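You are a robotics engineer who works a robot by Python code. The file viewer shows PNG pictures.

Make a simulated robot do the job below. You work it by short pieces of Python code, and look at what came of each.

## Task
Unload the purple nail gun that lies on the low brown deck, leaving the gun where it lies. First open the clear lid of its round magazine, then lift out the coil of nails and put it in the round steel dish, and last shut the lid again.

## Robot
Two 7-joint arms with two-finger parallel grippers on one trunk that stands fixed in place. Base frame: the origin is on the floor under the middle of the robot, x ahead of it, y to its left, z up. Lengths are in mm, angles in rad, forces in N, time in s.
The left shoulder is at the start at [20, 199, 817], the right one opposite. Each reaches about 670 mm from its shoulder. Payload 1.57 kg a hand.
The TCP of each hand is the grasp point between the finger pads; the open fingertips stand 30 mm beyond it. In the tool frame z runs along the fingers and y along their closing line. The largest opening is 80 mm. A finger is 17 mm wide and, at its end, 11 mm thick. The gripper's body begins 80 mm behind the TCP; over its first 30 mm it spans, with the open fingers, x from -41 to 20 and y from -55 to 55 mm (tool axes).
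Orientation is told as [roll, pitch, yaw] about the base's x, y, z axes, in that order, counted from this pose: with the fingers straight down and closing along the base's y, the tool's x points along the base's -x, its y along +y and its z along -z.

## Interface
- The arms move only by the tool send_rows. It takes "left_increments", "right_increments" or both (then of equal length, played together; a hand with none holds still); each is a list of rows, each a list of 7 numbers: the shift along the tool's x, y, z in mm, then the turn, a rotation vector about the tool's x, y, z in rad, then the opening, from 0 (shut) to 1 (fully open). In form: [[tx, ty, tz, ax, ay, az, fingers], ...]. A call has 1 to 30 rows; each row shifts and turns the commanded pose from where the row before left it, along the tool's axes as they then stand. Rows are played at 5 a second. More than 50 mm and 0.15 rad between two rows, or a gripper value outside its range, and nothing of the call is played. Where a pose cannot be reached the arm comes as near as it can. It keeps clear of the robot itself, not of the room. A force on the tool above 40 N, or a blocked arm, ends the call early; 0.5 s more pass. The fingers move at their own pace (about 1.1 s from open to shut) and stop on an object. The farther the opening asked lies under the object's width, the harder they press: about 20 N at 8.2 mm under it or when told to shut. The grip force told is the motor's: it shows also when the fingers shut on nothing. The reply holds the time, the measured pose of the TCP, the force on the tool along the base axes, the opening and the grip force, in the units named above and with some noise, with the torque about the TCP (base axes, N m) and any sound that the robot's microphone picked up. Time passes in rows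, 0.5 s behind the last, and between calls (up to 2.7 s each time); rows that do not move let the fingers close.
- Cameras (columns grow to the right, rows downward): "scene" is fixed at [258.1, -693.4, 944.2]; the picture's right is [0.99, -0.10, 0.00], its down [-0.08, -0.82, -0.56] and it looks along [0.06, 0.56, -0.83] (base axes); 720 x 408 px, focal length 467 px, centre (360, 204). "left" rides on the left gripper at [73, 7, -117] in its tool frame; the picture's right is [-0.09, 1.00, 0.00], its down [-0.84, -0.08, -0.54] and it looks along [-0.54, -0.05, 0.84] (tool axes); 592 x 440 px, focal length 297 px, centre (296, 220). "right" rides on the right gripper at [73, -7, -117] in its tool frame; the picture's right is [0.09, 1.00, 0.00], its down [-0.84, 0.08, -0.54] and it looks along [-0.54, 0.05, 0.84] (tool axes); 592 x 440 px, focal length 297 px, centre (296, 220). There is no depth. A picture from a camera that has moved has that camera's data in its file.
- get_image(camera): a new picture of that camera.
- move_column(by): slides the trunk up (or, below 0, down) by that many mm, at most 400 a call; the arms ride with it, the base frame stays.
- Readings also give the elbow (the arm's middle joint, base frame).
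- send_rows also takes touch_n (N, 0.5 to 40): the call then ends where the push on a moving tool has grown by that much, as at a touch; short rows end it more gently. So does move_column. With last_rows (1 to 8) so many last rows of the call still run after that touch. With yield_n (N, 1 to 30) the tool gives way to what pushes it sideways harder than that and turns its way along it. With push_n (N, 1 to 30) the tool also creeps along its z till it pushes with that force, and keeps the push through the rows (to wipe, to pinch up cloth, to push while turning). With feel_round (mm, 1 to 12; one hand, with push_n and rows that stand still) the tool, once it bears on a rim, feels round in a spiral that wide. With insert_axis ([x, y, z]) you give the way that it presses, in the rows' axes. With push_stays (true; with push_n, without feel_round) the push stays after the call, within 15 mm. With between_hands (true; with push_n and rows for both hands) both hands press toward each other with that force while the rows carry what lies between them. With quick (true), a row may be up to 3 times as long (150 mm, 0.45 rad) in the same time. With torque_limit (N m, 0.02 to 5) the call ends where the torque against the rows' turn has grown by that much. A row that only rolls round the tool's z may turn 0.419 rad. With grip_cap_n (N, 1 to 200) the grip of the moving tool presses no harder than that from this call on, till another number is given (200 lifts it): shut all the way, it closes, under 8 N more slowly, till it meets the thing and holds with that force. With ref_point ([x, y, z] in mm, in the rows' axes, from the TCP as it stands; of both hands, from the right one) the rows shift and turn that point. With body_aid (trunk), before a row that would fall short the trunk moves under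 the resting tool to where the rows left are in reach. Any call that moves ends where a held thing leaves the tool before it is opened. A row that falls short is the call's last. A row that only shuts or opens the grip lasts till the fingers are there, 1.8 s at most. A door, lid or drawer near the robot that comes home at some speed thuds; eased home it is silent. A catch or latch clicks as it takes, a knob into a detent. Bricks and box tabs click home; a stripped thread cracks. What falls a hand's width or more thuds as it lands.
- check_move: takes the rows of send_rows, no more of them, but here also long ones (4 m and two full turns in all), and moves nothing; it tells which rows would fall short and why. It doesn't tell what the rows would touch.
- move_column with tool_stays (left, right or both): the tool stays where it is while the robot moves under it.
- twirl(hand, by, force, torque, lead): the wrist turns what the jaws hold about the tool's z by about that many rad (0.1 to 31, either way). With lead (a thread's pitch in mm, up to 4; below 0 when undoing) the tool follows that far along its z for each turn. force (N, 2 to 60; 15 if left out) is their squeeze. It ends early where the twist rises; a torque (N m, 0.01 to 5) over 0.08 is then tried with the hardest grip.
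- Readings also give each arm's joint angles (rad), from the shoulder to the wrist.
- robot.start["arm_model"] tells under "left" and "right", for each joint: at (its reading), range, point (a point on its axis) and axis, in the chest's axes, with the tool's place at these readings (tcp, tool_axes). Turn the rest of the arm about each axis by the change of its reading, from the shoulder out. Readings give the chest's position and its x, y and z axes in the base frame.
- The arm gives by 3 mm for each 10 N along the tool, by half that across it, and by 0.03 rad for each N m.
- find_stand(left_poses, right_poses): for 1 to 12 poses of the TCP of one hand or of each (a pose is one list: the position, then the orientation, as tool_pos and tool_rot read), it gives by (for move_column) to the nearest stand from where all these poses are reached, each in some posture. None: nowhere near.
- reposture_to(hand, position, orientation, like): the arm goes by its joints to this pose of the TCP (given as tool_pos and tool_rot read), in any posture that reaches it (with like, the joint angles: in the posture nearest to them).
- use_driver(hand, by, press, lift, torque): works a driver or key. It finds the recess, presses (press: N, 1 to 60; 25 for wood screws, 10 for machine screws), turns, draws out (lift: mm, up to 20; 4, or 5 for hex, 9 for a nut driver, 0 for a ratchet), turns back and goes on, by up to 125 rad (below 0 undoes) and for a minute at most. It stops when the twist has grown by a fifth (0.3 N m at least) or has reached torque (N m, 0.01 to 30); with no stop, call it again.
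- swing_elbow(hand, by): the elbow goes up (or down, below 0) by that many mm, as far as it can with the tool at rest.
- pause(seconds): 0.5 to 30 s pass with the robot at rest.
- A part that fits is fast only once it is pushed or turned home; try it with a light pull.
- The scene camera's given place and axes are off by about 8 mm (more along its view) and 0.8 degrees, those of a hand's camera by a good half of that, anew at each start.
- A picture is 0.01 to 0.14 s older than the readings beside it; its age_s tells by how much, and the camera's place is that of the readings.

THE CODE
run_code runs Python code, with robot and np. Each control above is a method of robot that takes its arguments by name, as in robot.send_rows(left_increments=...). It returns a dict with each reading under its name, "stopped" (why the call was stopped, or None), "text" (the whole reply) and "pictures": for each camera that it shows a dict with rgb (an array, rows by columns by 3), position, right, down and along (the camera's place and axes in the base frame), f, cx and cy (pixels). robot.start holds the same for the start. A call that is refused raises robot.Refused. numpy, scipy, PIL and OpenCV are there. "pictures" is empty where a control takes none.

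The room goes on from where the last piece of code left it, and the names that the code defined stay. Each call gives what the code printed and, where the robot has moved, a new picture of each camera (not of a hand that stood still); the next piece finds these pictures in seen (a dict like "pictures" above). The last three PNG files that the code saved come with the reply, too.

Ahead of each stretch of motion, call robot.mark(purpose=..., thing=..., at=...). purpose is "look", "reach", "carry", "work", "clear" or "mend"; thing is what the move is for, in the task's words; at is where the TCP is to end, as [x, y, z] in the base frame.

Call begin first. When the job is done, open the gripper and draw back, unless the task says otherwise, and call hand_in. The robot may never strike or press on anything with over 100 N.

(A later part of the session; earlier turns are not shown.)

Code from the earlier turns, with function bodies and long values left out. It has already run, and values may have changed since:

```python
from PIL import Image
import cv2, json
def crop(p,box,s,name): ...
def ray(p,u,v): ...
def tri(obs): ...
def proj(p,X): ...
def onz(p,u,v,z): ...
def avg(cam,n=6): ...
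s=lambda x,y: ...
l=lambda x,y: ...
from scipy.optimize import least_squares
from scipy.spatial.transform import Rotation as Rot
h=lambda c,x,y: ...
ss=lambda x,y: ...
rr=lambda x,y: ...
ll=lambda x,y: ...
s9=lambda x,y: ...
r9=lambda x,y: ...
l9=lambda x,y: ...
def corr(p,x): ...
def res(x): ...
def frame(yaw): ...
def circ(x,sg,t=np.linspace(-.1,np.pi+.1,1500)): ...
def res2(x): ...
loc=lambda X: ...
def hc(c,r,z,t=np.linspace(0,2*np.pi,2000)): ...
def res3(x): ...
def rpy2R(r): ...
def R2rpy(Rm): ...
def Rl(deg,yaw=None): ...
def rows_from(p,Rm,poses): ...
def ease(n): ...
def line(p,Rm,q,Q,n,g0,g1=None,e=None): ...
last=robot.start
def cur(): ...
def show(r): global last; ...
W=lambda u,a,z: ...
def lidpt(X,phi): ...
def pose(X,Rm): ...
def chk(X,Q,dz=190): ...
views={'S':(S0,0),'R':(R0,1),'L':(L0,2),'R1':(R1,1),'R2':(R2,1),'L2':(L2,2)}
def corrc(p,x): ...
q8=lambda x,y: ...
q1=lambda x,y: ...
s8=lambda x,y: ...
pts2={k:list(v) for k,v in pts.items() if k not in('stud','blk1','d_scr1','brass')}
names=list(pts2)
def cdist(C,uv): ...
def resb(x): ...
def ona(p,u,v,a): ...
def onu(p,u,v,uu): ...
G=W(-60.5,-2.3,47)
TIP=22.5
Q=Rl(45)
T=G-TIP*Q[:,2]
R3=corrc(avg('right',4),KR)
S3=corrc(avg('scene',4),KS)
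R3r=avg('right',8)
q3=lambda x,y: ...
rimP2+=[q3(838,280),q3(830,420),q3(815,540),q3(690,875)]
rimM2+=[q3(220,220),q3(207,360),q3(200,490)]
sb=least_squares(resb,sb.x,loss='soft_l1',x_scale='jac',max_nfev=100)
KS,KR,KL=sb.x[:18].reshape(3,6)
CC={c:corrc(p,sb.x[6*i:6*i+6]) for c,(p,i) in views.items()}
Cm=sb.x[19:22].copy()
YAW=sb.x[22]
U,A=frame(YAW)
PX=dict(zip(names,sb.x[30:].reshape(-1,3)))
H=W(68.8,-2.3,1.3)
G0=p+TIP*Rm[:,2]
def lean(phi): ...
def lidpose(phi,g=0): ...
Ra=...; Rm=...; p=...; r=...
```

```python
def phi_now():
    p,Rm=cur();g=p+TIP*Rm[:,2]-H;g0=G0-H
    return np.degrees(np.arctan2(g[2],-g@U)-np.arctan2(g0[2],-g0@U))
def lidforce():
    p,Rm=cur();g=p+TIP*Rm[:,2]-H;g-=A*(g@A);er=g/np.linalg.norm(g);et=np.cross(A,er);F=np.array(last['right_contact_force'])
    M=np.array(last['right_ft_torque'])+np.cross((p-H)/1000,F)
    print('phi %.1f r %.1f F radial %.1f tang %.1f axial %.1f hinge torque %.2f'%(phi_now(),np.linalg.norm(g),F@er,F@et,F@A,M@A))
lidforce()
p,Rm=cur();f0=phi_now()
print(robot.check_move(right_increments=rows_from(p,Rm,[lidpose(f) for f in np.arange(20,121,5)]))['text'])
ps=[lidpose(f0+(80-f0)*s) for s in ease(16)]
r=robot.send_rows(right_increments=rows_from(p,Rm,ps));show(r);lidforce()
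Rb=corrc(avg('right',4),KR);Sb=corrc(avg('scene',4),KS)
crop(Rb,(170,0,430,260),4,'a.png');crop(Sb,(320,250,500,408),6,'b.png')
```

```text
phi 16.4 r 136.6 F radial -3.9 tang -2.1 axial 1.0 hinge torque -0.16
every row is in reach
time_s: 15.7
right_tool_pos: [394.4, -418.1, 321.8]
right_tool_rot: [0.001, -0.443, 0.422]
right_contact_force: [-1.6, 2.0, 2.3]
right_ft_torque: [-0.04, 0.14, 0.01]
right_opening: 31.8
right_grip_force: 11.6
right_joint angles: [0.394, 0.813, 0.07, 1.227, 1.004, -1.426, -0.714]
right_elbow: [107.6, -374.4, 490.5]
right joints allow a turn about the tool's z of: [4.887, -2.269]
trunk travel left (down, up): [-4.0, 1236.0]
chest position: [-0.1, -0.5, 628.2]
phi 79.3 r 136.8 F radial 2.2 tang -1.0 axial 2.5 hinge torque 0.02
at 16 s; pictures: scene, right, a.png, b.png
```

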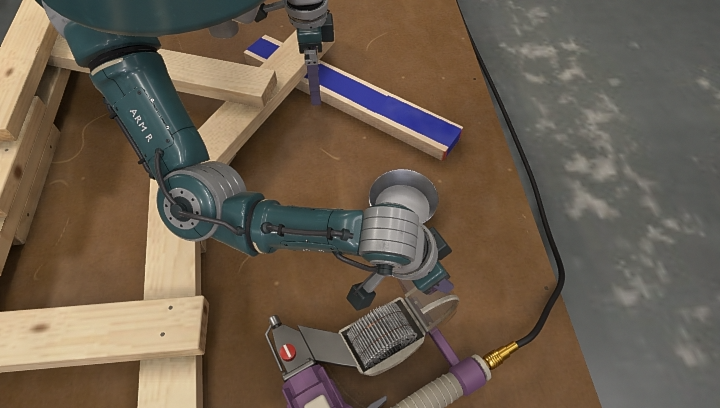

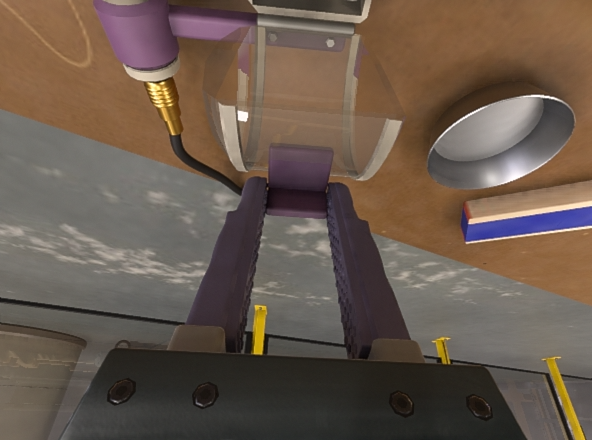

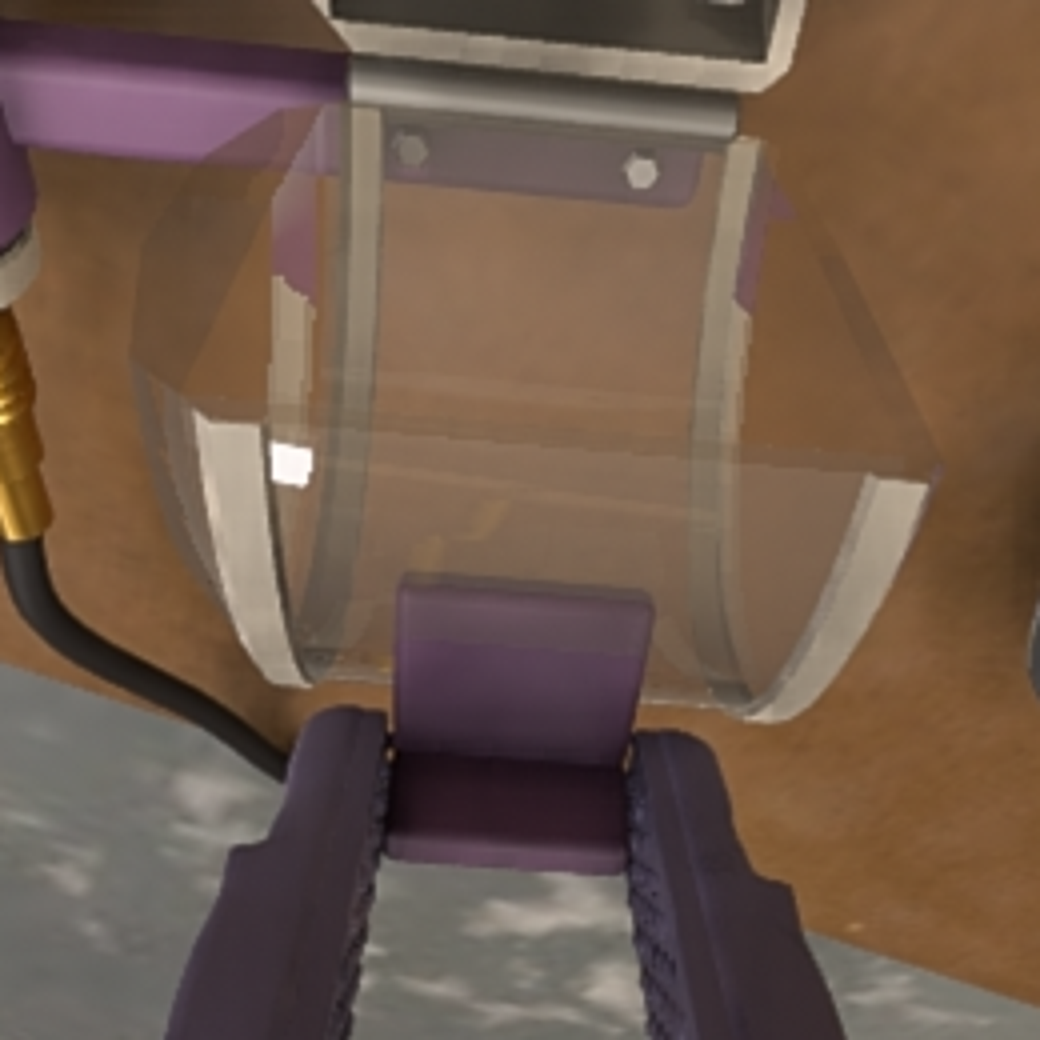

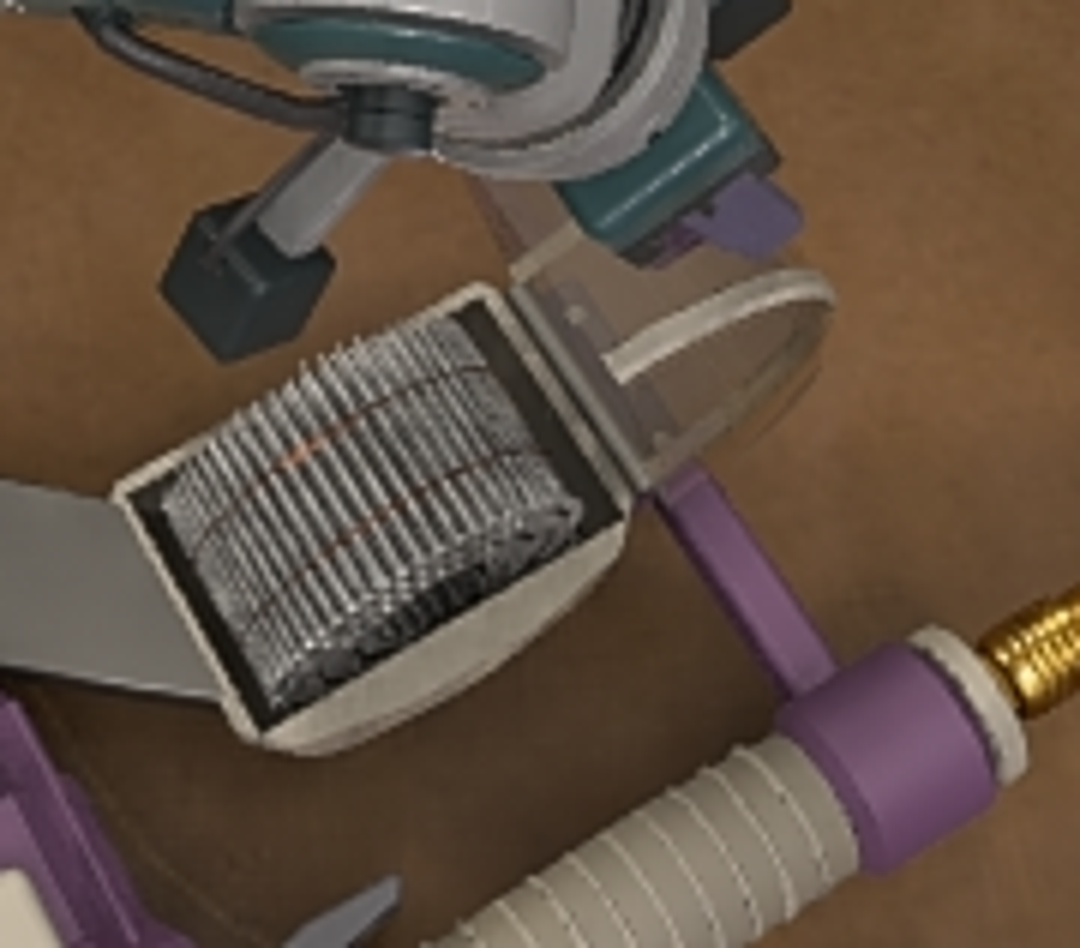

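```python
p,Rm=cur()
ps=[lidpose(f) for f in np.arange(82,116.1,2)]
r=robot.send_rows(right_increments=rows_from(p,Rm,ps),touch_n=4);show(r);lidforce()
Rb=corrc(avg('right',4),KR);Sb=corrc(avg('scene',4),KS);Lb=corrc(avg('left',4),KL)
crop(Rb,(170,0,430,260),4,'a.png');crop(Sb,(320,240,520,400),6,'b.png');crop(Lb,(0,170,160,400),4,'c.png')
```

```text
time_s: 19.8
right_tool_pos: [465.1, -387.6, 281.9]
right_tool_rot: [-0.001, -0.443, 0.422]
right_contact_force: [1.9, -0.2, 2.3]
right_ft_torque: [0.18, 0.14, -0.02]
right_opening: 31.8
right_grip_force: 12.1
right_joint angles: [0.805, 0.59, -0.143, 0.642, 0.843, -1.208, -0.88]
right_elbow: [181.8, -326.7, 506.7]
right joints allow a turn about the tool's z of: [4.189, -2.094]
trunk travel left (down, up): [-4.0, 1236.0]
chest position: [2.0, -0.3, 629.7]
phi 116.2 r 137.3 F radial 2.8 tang -0.5 axial -1.0 hinge torque 0.04
at 20 s; pictures: scene, right, a.png, b.png, c.png
```

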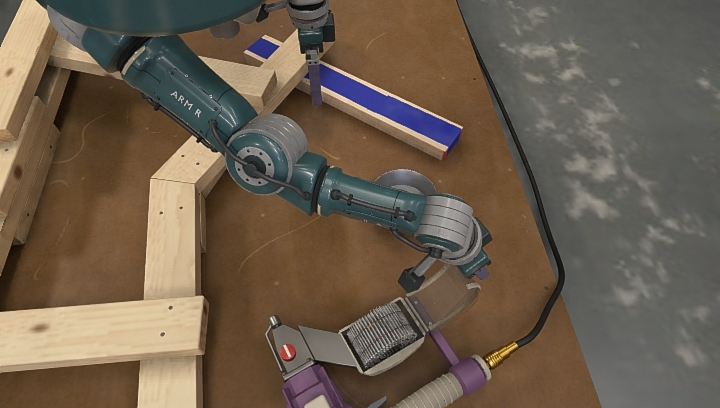

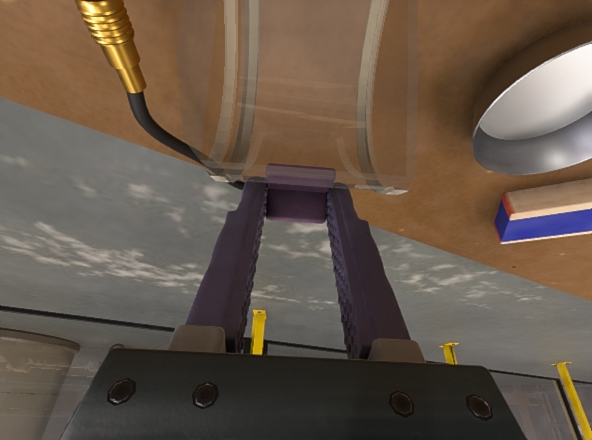

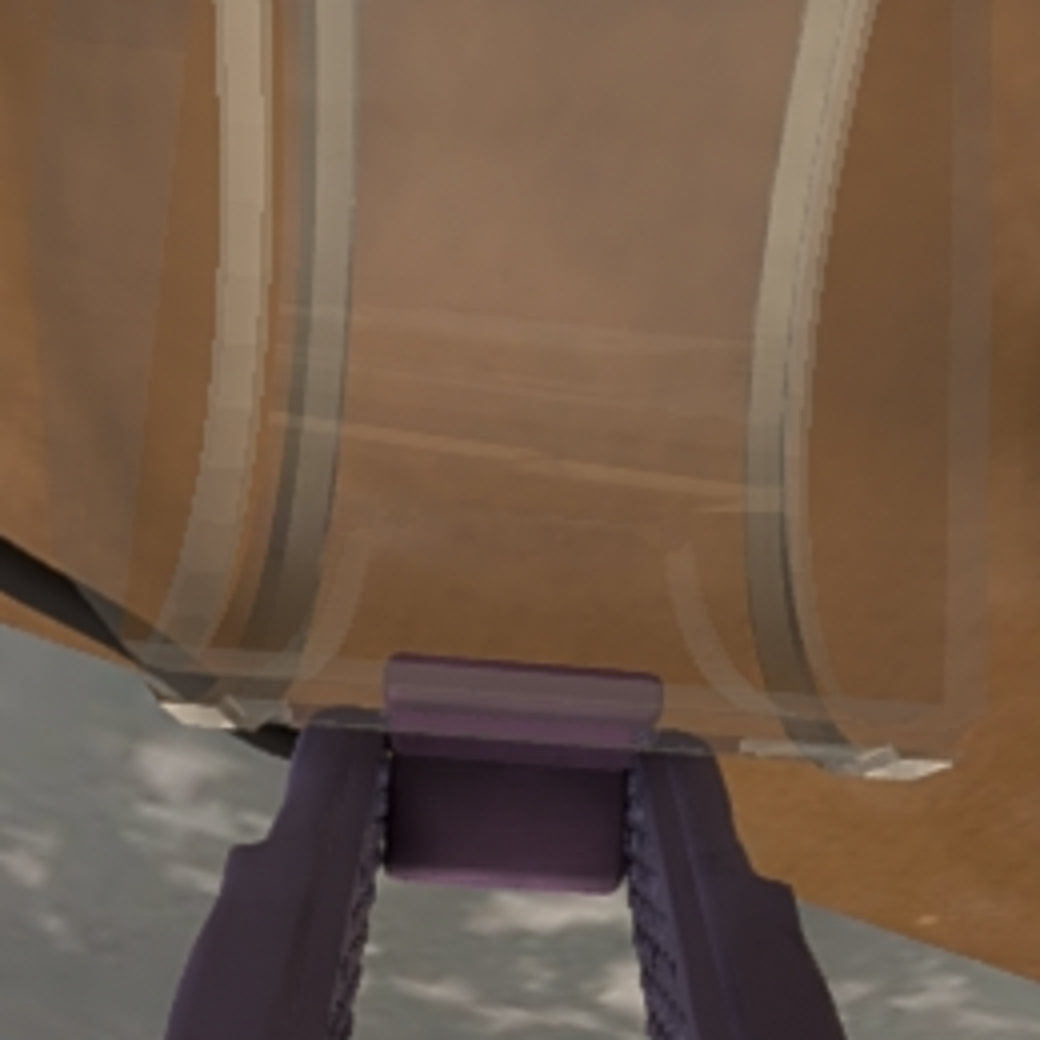

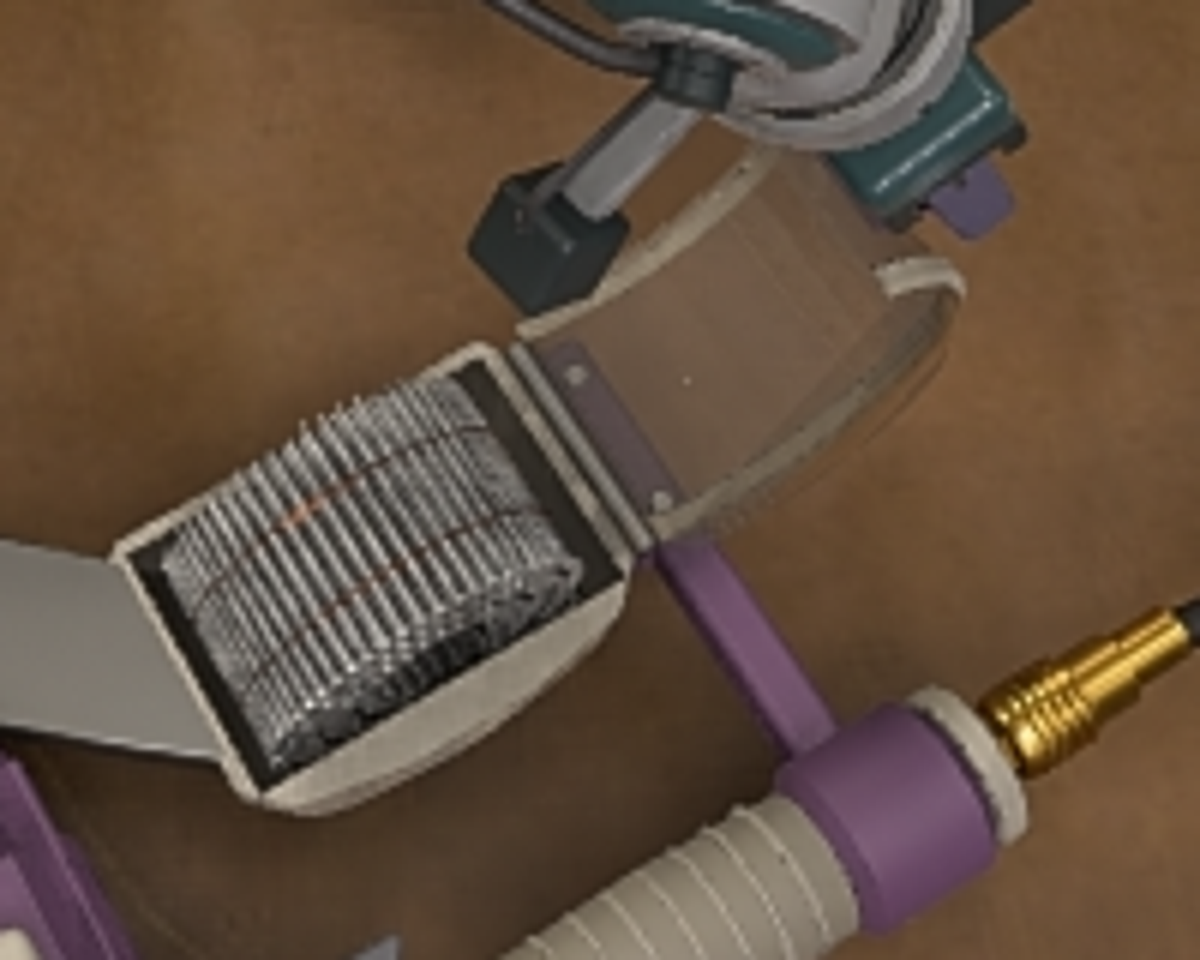

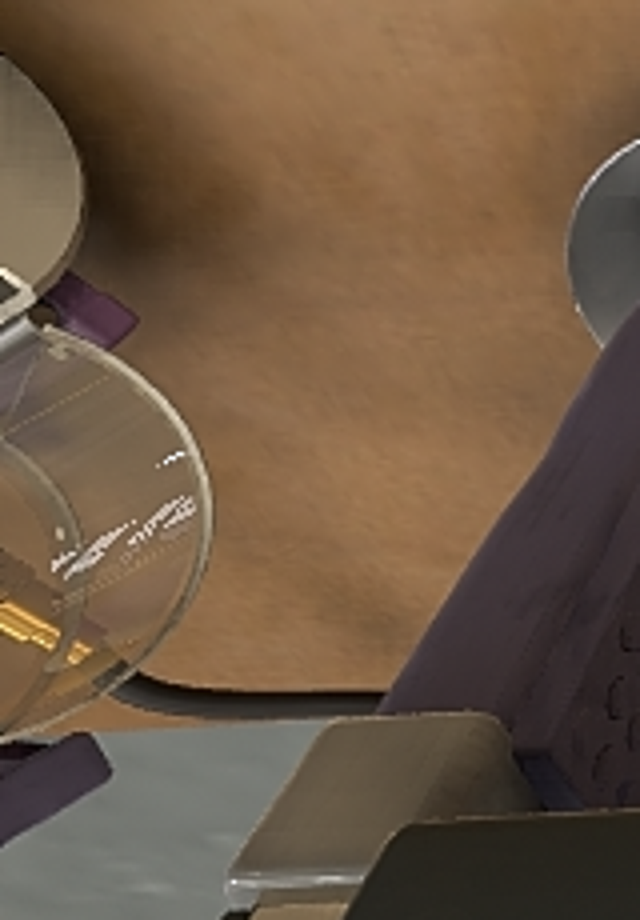

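```python
def overlay(p,box,s,name,curves):
    im=Image.fromarray(p['rgb']).crop(box);im=np.array(im.resize((im.width*s,im.height*s),Image.BICUBIC))
    for C,col in curves:
        uv=(proj(p,C)-box[:2])*s
        cv2.polylines(im,[uv.round().astype(np.int32)],False,col,1,cv2.LINE_AA)
    Image.fromarray(im).save(name)
mg=sb.x[19:25]
obs=[(1,Lb,(u/4,170+v/4)) for u,v in [(100,352),(170,418),(208,520),(185,615),(125,685),(50,728)]]+[(-1,Sb,(320+u/6,240+v/6)) for u,v in [(920,272),(955,290),(850,420),(750,490)]]
def rs(x): return [cdist(proj(p,lidpt(circ(mg,sg),x[0])),np.array(uv)) for sg,p,uv in obs]
f=least_squares(rs,[115.],diff_step=1e-3);print(f.x,np.round(f.fun,1))
print('ledge front',ona(Rb,170+500/4,885/4,-2.3),'stem foot',ona(Rb,170+525/4,663/4,-2.3))
for ph in (110,113,116,119):
    print(ph,[(proj(Rb,lidpt(W(u,a,z),ph))-[170,0])*4 for u,a,z in [(-70.8,-17.6,50),(-70.8,13,50),(-51.3,-17.6,22),(-51.3,13,22)]])
# coil silhouette
def coilc(uc,zc,R,a,t=np.linspace(0,np.pi,100)): return np.array([W(uc+R*np.cos(x),a,zc+R*np.sin(x)) for x in t])
cv=[(coilc(0,-7,52,a),(0,255,0)) for a in(-31,27)]+[(np.array([W(u,a,0) for u,a in[(-63,-37),(63,-37),(63,37),(-63,37),(-63,-37)]]),(255,0,0))]
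overlay(Sb,(330,285,440,385),9,'a.png',cv);overlay(Ra,(215,20,395,200),5,'b.png',cv);overlay(CC['L'],(0,105,120,225),8,'c.png',cv)
p,Rm=cur()
def lean(phi): return 25+20*np.exp(-max(phi,0)/22)+max(0,phi-116)*0.9
print(robot.check_move(right_increments=rows_from(p,Rm,[lidpose(f) for f in np.arange(118,141,2)]))['text'])
```

```text
[116.0987937] [-2.1 -0.1  0.4  0.  -0.1  0.5 -1.1 -0.5  1.8  1.8]
ledge front [183.7  -2.3 100.2] stem foot [146.3  -2.3  91.5]
110 [array([381.22683744, 894.94329672]), array([632.70002911, 912.59532884]), array([384.68784526, 654.09296462]), array([684.7735464 , 677.81045861])]
113 [array([385.49668788, 884.38728885]), array([624.33644569, 901.24760741]), array([388.06876672, 665.66228054]), array([673.14114768, 688.07501861])]
116 [array([389.537481  , 871.86924925]), array([617.05684641, 888.0372748 ]), array([391.33361178, 673.12694409]), array([662.83488306, 694.40092232])]
119 [array([393.37633054, 857.6696257 ]), array([610.72208589, 873.23007979]), array([394.49106029, 677.03362231]), array([653.6974427 , 697.30941642])]
right hand would fall short: row 9, 10, 11, 12 (row 9: the arm is stretched; short by 6.0 mm and 0.035 rad; no clear posture reaches the last pose from here; it does with the tool turned by [-0.332, -0.14, -0.384] rad about the base axes; with body_aid the robot looks for a place from which the rows are in reach)
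at 20 s; pictures: scene, a.png, b.png, c.png
```

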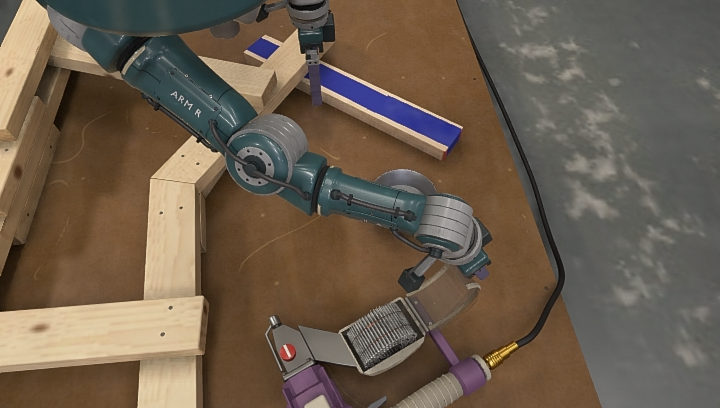

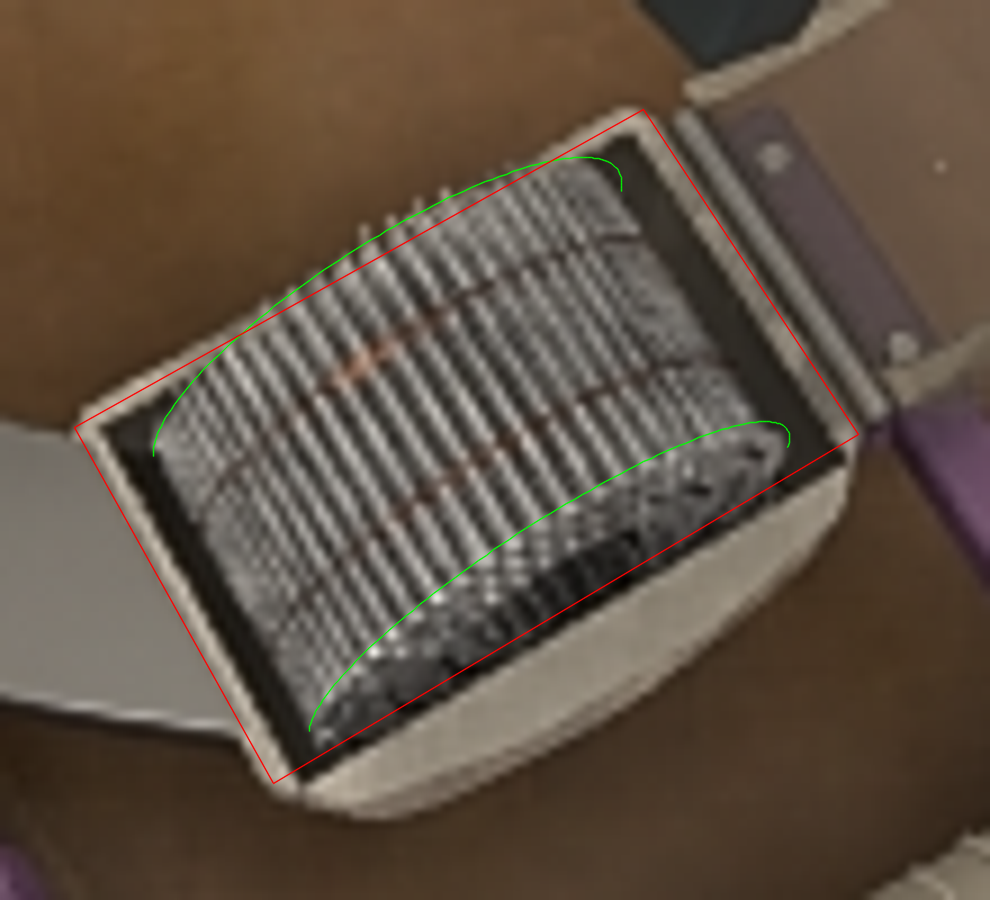

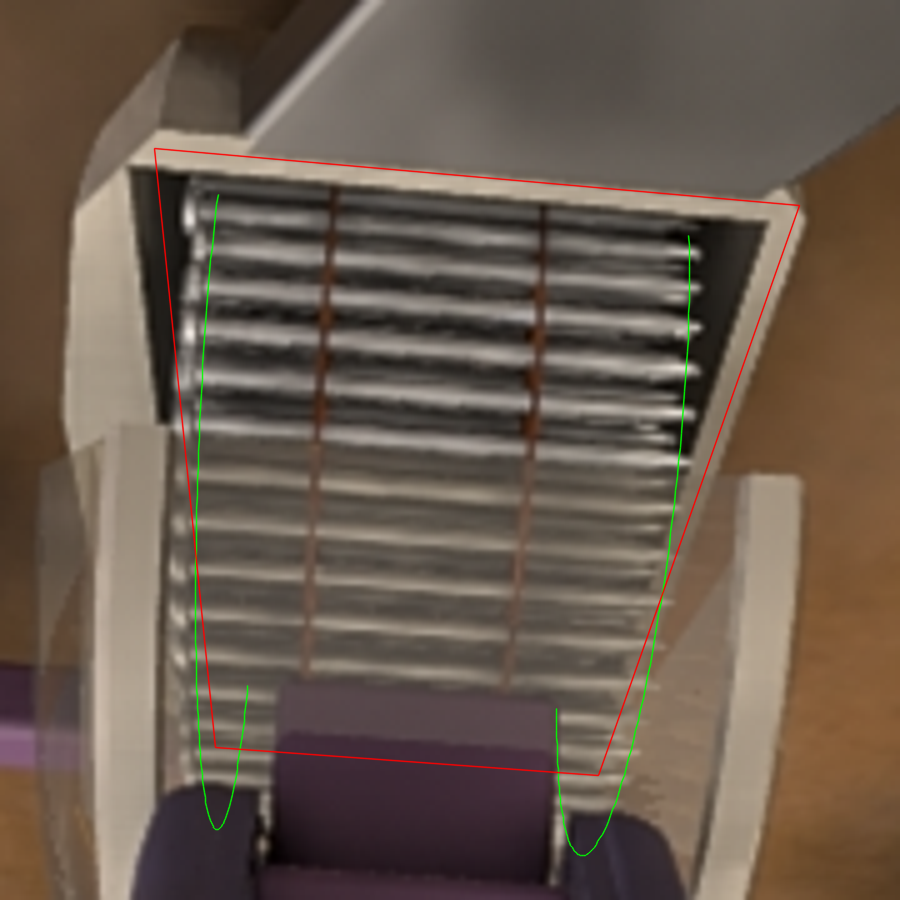

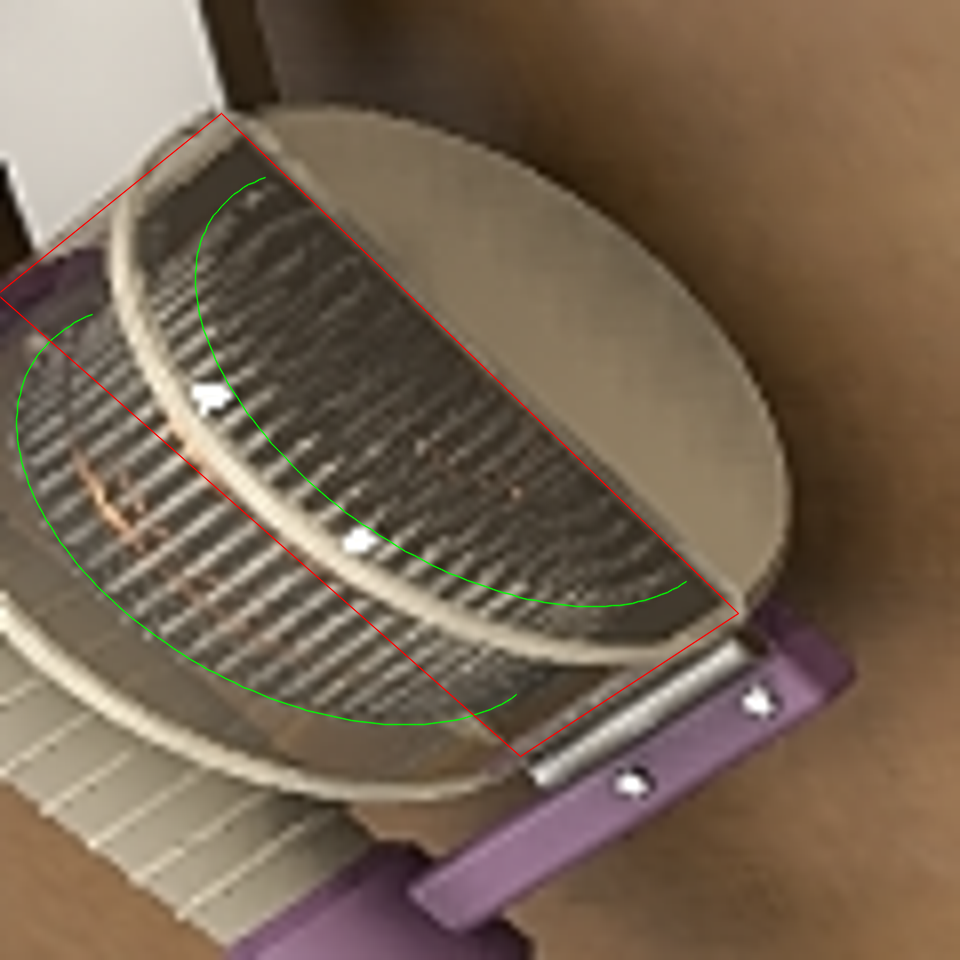

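```python
p,Rm=cur()
robot.mark(purpose="work",thing="clear lid of the magazine",at=[float(x) for x in lidpose(122)[0]])
ps=[lidpose(f) for f in np.arange(117.2,128.1,1.2)]
r=robot.send_rows(right_increments=rows_from(p,Rm,ps),touch_n=2.5);show(r);lidforce()
Rc=corrc(avg('right',4),KR);Sc=corrc(avg('scene',4),KS);Lc=corrc(avg('left',4),KL)
crop(Rc,(170,0,430,260),4,'a.png');crop(Sc,(320,240,520,400),6,'b.png');crop(Lc,(0,170,160,400),4,'c.png')
```

```text
time_s: 21.0
right_tool_pos: [464.6, -386.1, 279.0]
right_tool_rot: [-0.001, -0.48, 0.423]
right_contact_force: [2.2, -2.5, 2.7]
right_ft_torque: [0.05, 0.09, -0.03]
right_opening: 31.8
right_grip_force: 11.7
right_joint angles: [0.782, 0.586, -0.119, 0.646, 0.867, -1.175, -0.904]
right_elbow: [177.2, -328.0, 504.6]
right joints allow a turn about the tool's z of: [4.189, -2.094]
trunk travel left (down, up): [-4.0, 1236.0]
chest position: [1.6, -0.7, 629.7]
stopped in row 4 (right hand): the force on the tool changed by as much as was asked; the commanded pose now lies on the row's line, as far along as the tool got
phi 117.2 r 136.2 F radial 2.6 tang -1.3 axial -3.2 hinge torque -0.07
at 21 s; pictures: scene, right, a.png, b.png, c.png
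```

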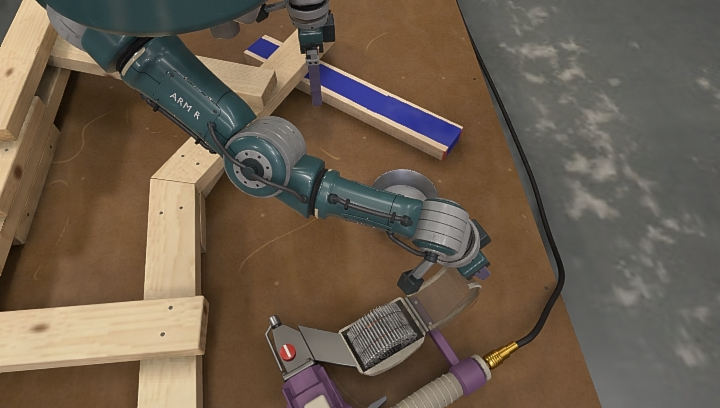

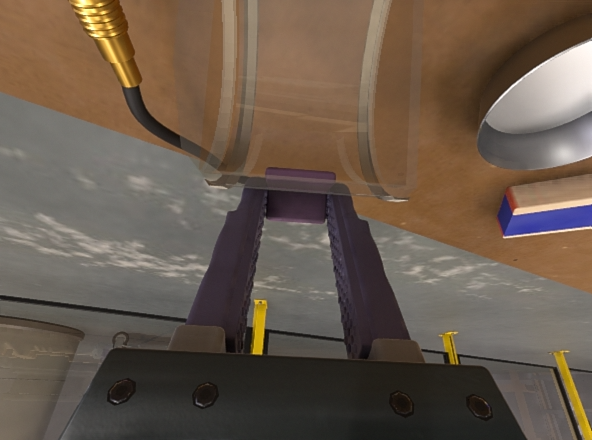

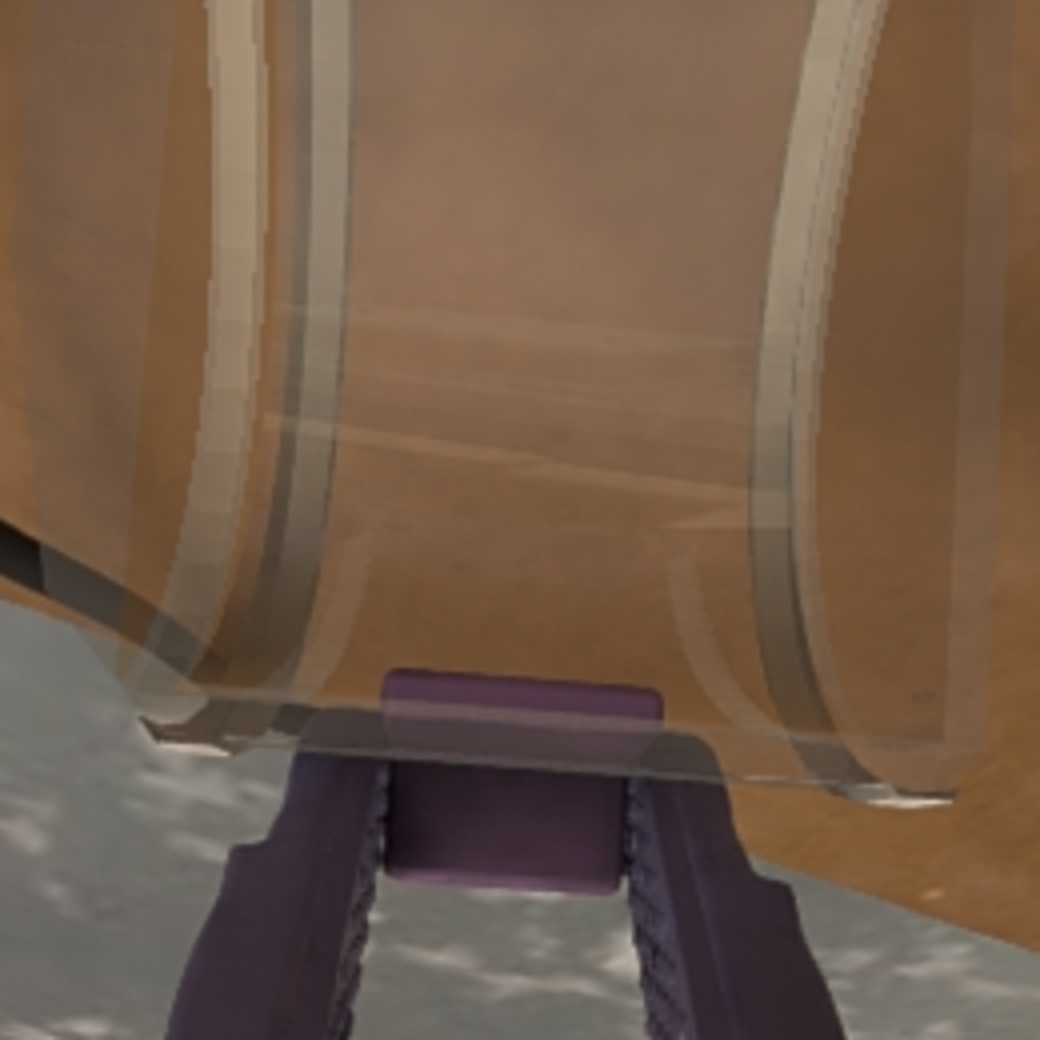

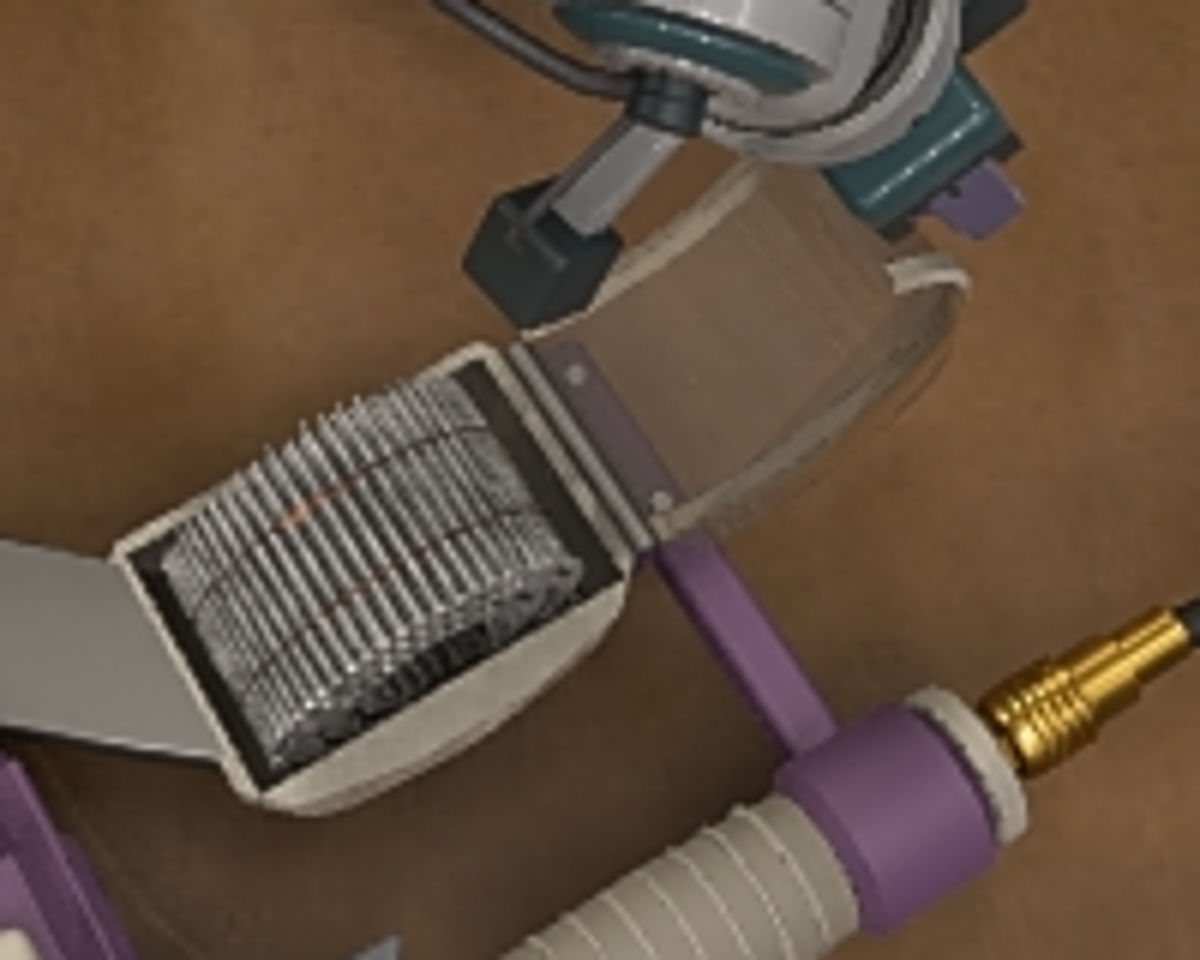

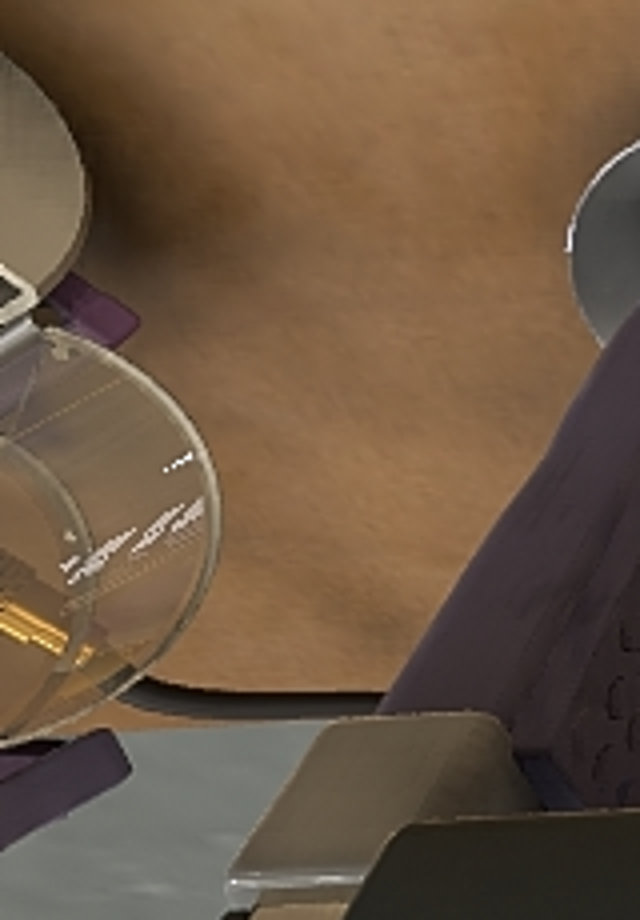

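```python
p,Rm=cur();Popen=(p.copy(),Rm.copy())
robot.mark(purpose="clear",thing="clear lid of the magazine",at=[float(x) for x in p])
r=robot.send_rows(right_increments=[[0,0,0,0,0,0,.56]]);show(r);lidforce()
Rd=corrc(avg('right',4),KR);Sd=corrc(avg('scene',4),KS);Ld=corrc(avg('left',4),KL)
crop(Rd,(170,0,430,260),4,'a.png');crop(Sd,(320,240,520,400),6,'b.png');crop(Ld,(0,170,160,400),4,'c.png')
```

```text
time_s: 22.6
right_tool_pos: [464.8, -382.7, 275.7]
right_tool_rot: [-0.003, -0.495, 0.422]
right_contact_force: [-0.3, -0.1, -1.0]
right_mean force: [0.38, -0.16, 0.31]
right_ft_torque: [0.0, 0.01, 0.0]
right_opening: 45.1
right_grip_force: 0.0
right_joint angles: [0.756, 0.586, -0.106, 0.67, 0.88, -1.162, -0.906]
right_elbow: [175.3, -331.5, 500.9]
right joints allow a turn about the tool's z of: [4.189, -2.094]
trunk travel left (down, up): [-4.0, 1236.0]
chest position: [-0.8, -1.1, 629.9]
phi 118.7 r 135.5 F radial -0.9 tang 0.5 axial 0.0 hinge torque 0.07
at 23 s; pictures: scene, right, a.png, b.png, c.png
```

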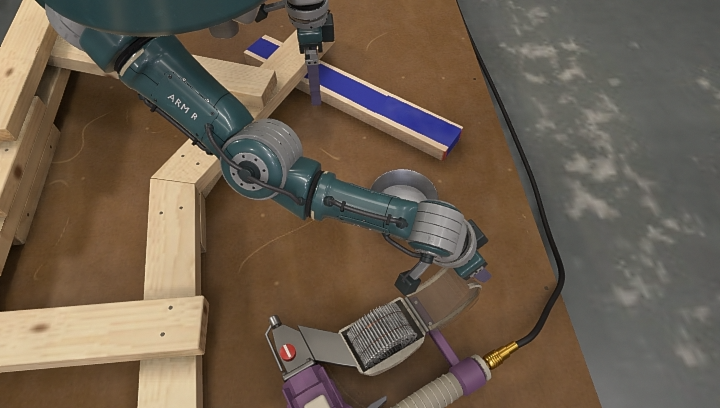

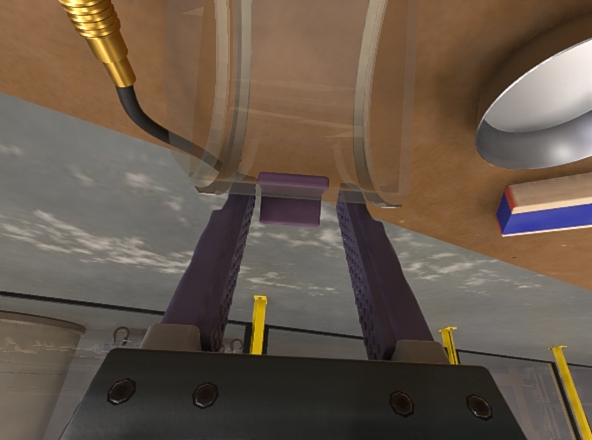

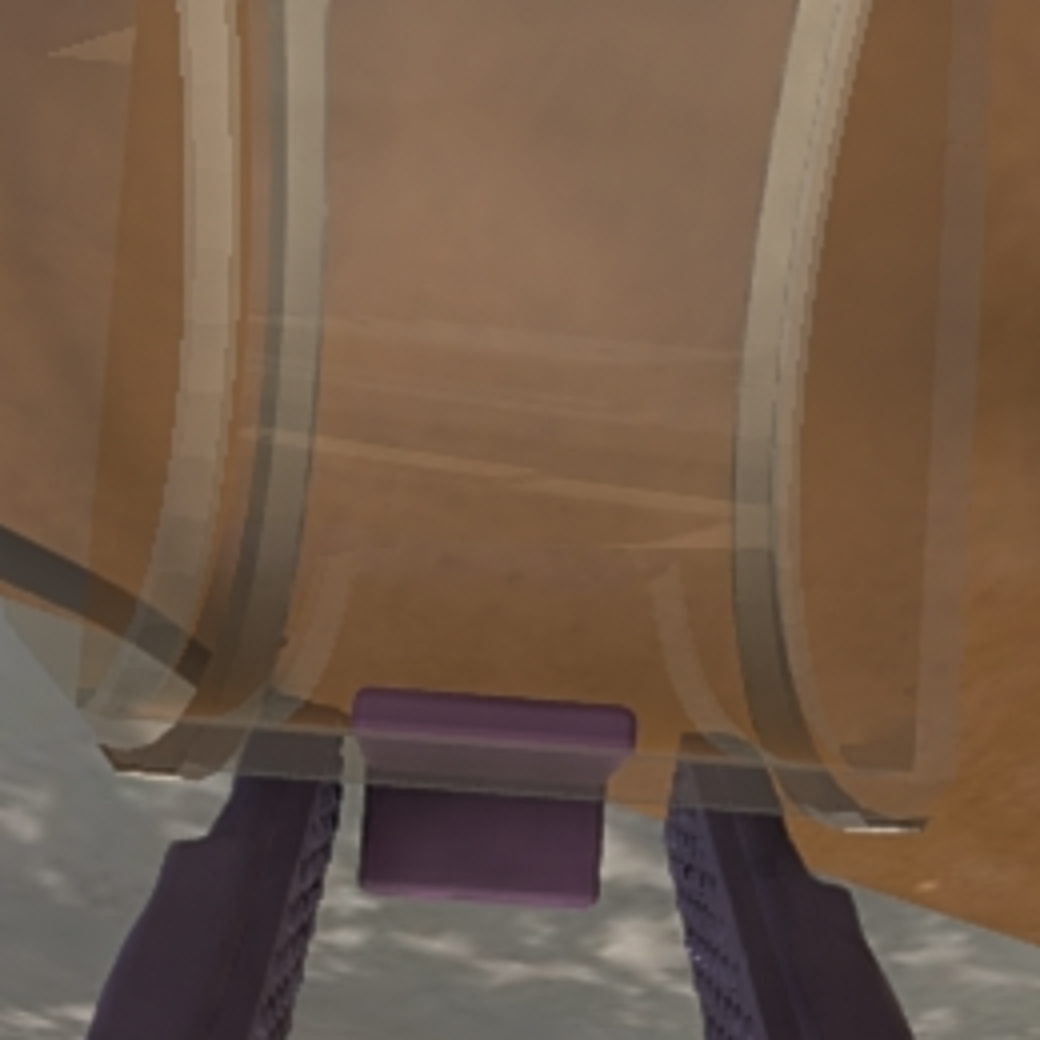

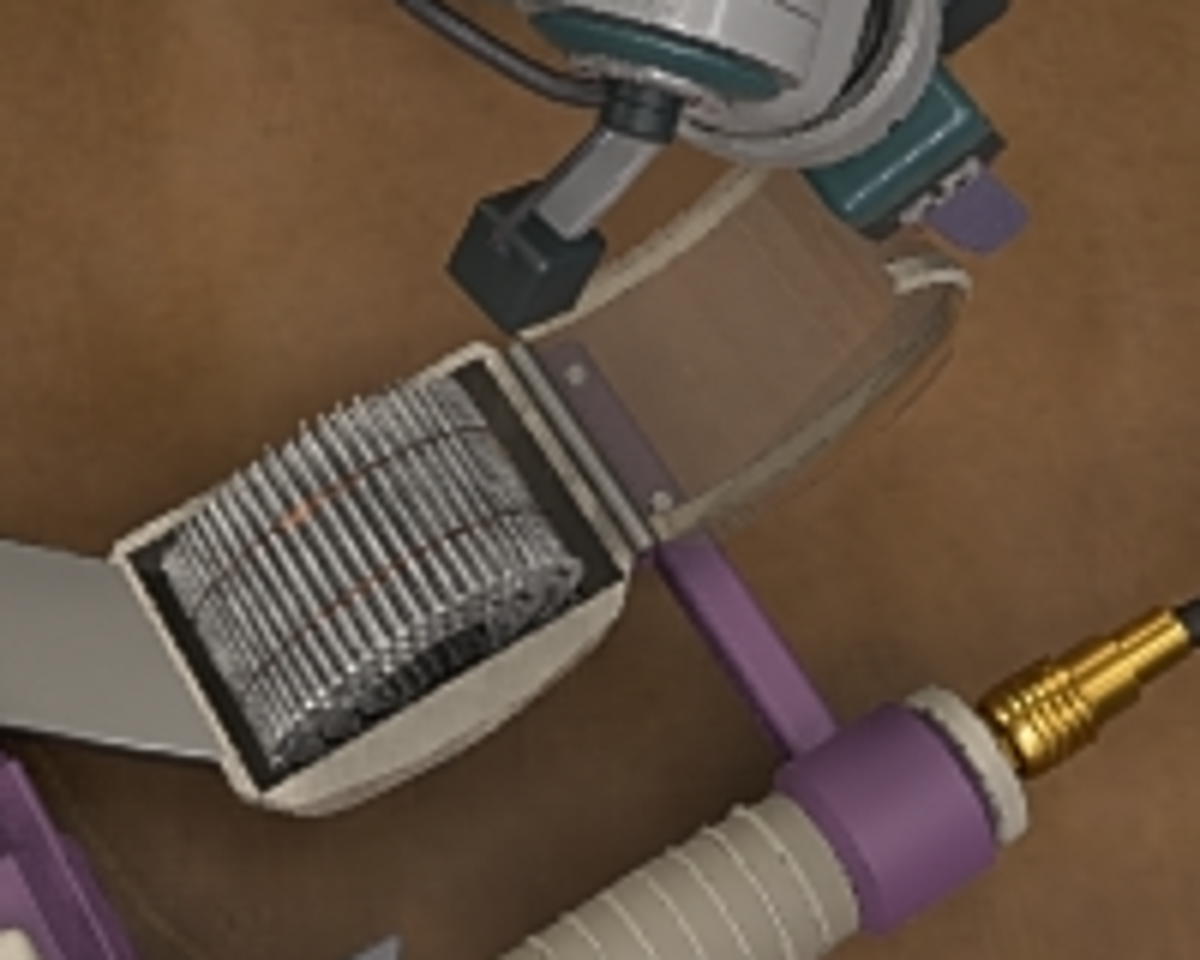

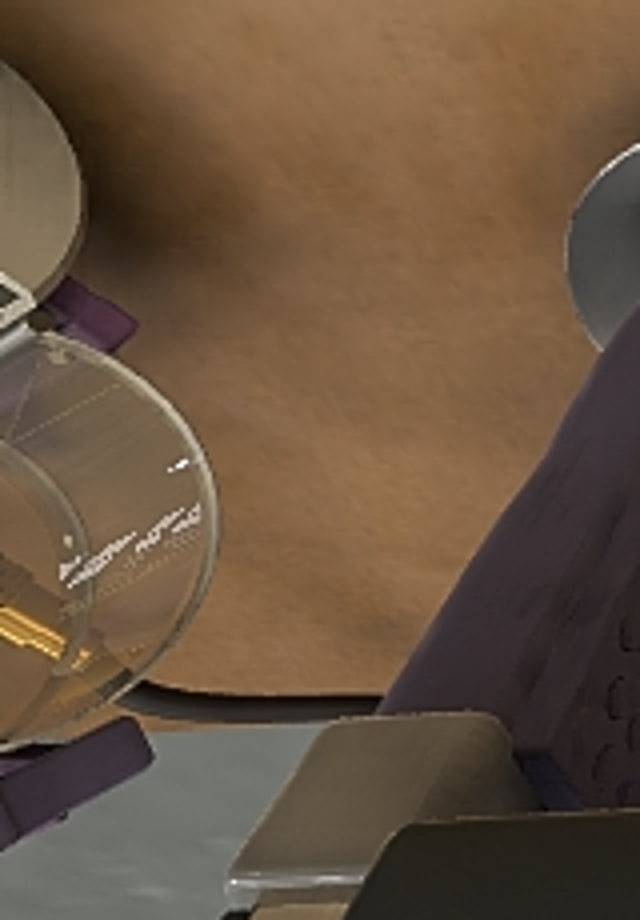

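```python
from scipy.interpolate import CubicSpline, PchipInterpolator
def path(keys,n):
    # keys: (TCP, rotation, opening); smooth curve with eased speed
    Pp=np.array([k[0] for k in keys]);s=np.r_[0,np.cumsum(np.linalg.norm(np.diff(Pp,axis=0),axis=1))];s/=s[-1]
    R0_=keys[0][1];rv=np.array([Rot.from_matrix(R0_.T@k[1]).as_rotvec() for k in keys])
    fp=CubicSpline(s,Pp,bc_type='natural');fr=PchipInterpolator(s,rv);fg=PchipInterpolator(s,[k[2] for k in keys])
    return [(fp(t),R0_@Rot.from_rotvec(fr(t)).as_matrix(),float(np.clip(fg(t),0,1))) for t in ease(n)]
def tipkey(u,a,z,th,g):
    Q=Rl(th);return (W(u,a,z)-30*Q[:,2],Q,g)
def go(ps,base=None,**kw):
    global cmd
    p,Rm=cur() if base is None else base
    rows=rows_from(p,Rm,ps)
    c=robot.check_move(right_increments=rows)['text']
    assert 'every row' in c,c
    r=robot.send_rows(right_increments=rows,**kw);show(r)
    cmd=cur() if r['stopped'] else ps[-1][:2]
    print('aim',ps[-1][0].round(1));return r
p,Rm=cur();print(loc(p+30*Rm[:,2]))
keys=[(p,Rm,.56),tipkey(163,-1,115,27,.56),tipkey(135,-2,148,24,.62),tipkey(80,-2.5,148,19,.85),tipkey(15,-2.5,110,12,1),tipkey(-6,-2.5,64,10,1)]
ps=path(keys,16)
print([tuple(loc(q+30*Q[:,2])[[0,2]].round().tolist()) for q,Q,g in ps])
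Tc=tipkey(4,-2.5,8,10,1)
robot.mark(purpose="reach",thing="coil of nails",at=[float(x) for x in Tc[0]])
r=go(ps)
Re=corrc(avg('right',4),KR);Se=corrc(avg('scene',4),KS)
cv=[(coilc(0,-7,52,a),(0,255,0)) for a in(-34,29)]+[(np.array([W(u,a,0) for u,a in[(-63,-40),(63,-40),(63,37),(-63,37),(-63,-40)]]),(255,0,0))]
overlay(Re,(170,50,430,290),4,'a.png',cv);crop(Se,(300,240,520,400),5,'b.png')
```

```text
[174.1   0.8  84.1]
[(173.0, 86.0), (171.0, 93.0), (168.0, 104.0), (161.0, 118.0), (151.0, 135.0), (134.0, 149.0), (110.0, 153.0), (84.0, 149.0), (58.0, 140.0), (35.0, 129.0), (19.0, 114.0), (8.0, 99.0), (1.0, 85.0), (-3.0, 73.0), (-5.0, 66.0), (-6.0, 64.0)]
time_s: 27.1
right_tool_pos: [309.9, -456.0, 258.6]
right_tool_rot: [0.002, -0.173, 0.422]
right_contact_force: [-0.7, 0.4, 0.2]
right_ft_torque: [0.03, -0.03, -0.01]
right_opening: 77.5
right_grip_force: 0.0
right_joint angles: [0.18, 0.874, 0.068, 1.213, 0.955, -1.438, -0.745]
right_elbow: [73.6, -384.6, 482.4]
right joints allow a turn about the tool's z of: [4.887, -2.269]
trunk travel left (down, up): [-4.0, 1236.0]
chest position: [-0.8, -1.2, 629.9]
aim [ 310.1 -455.8  258.7]
at 27 s; pictures: scene, right, a.png, b.png
```

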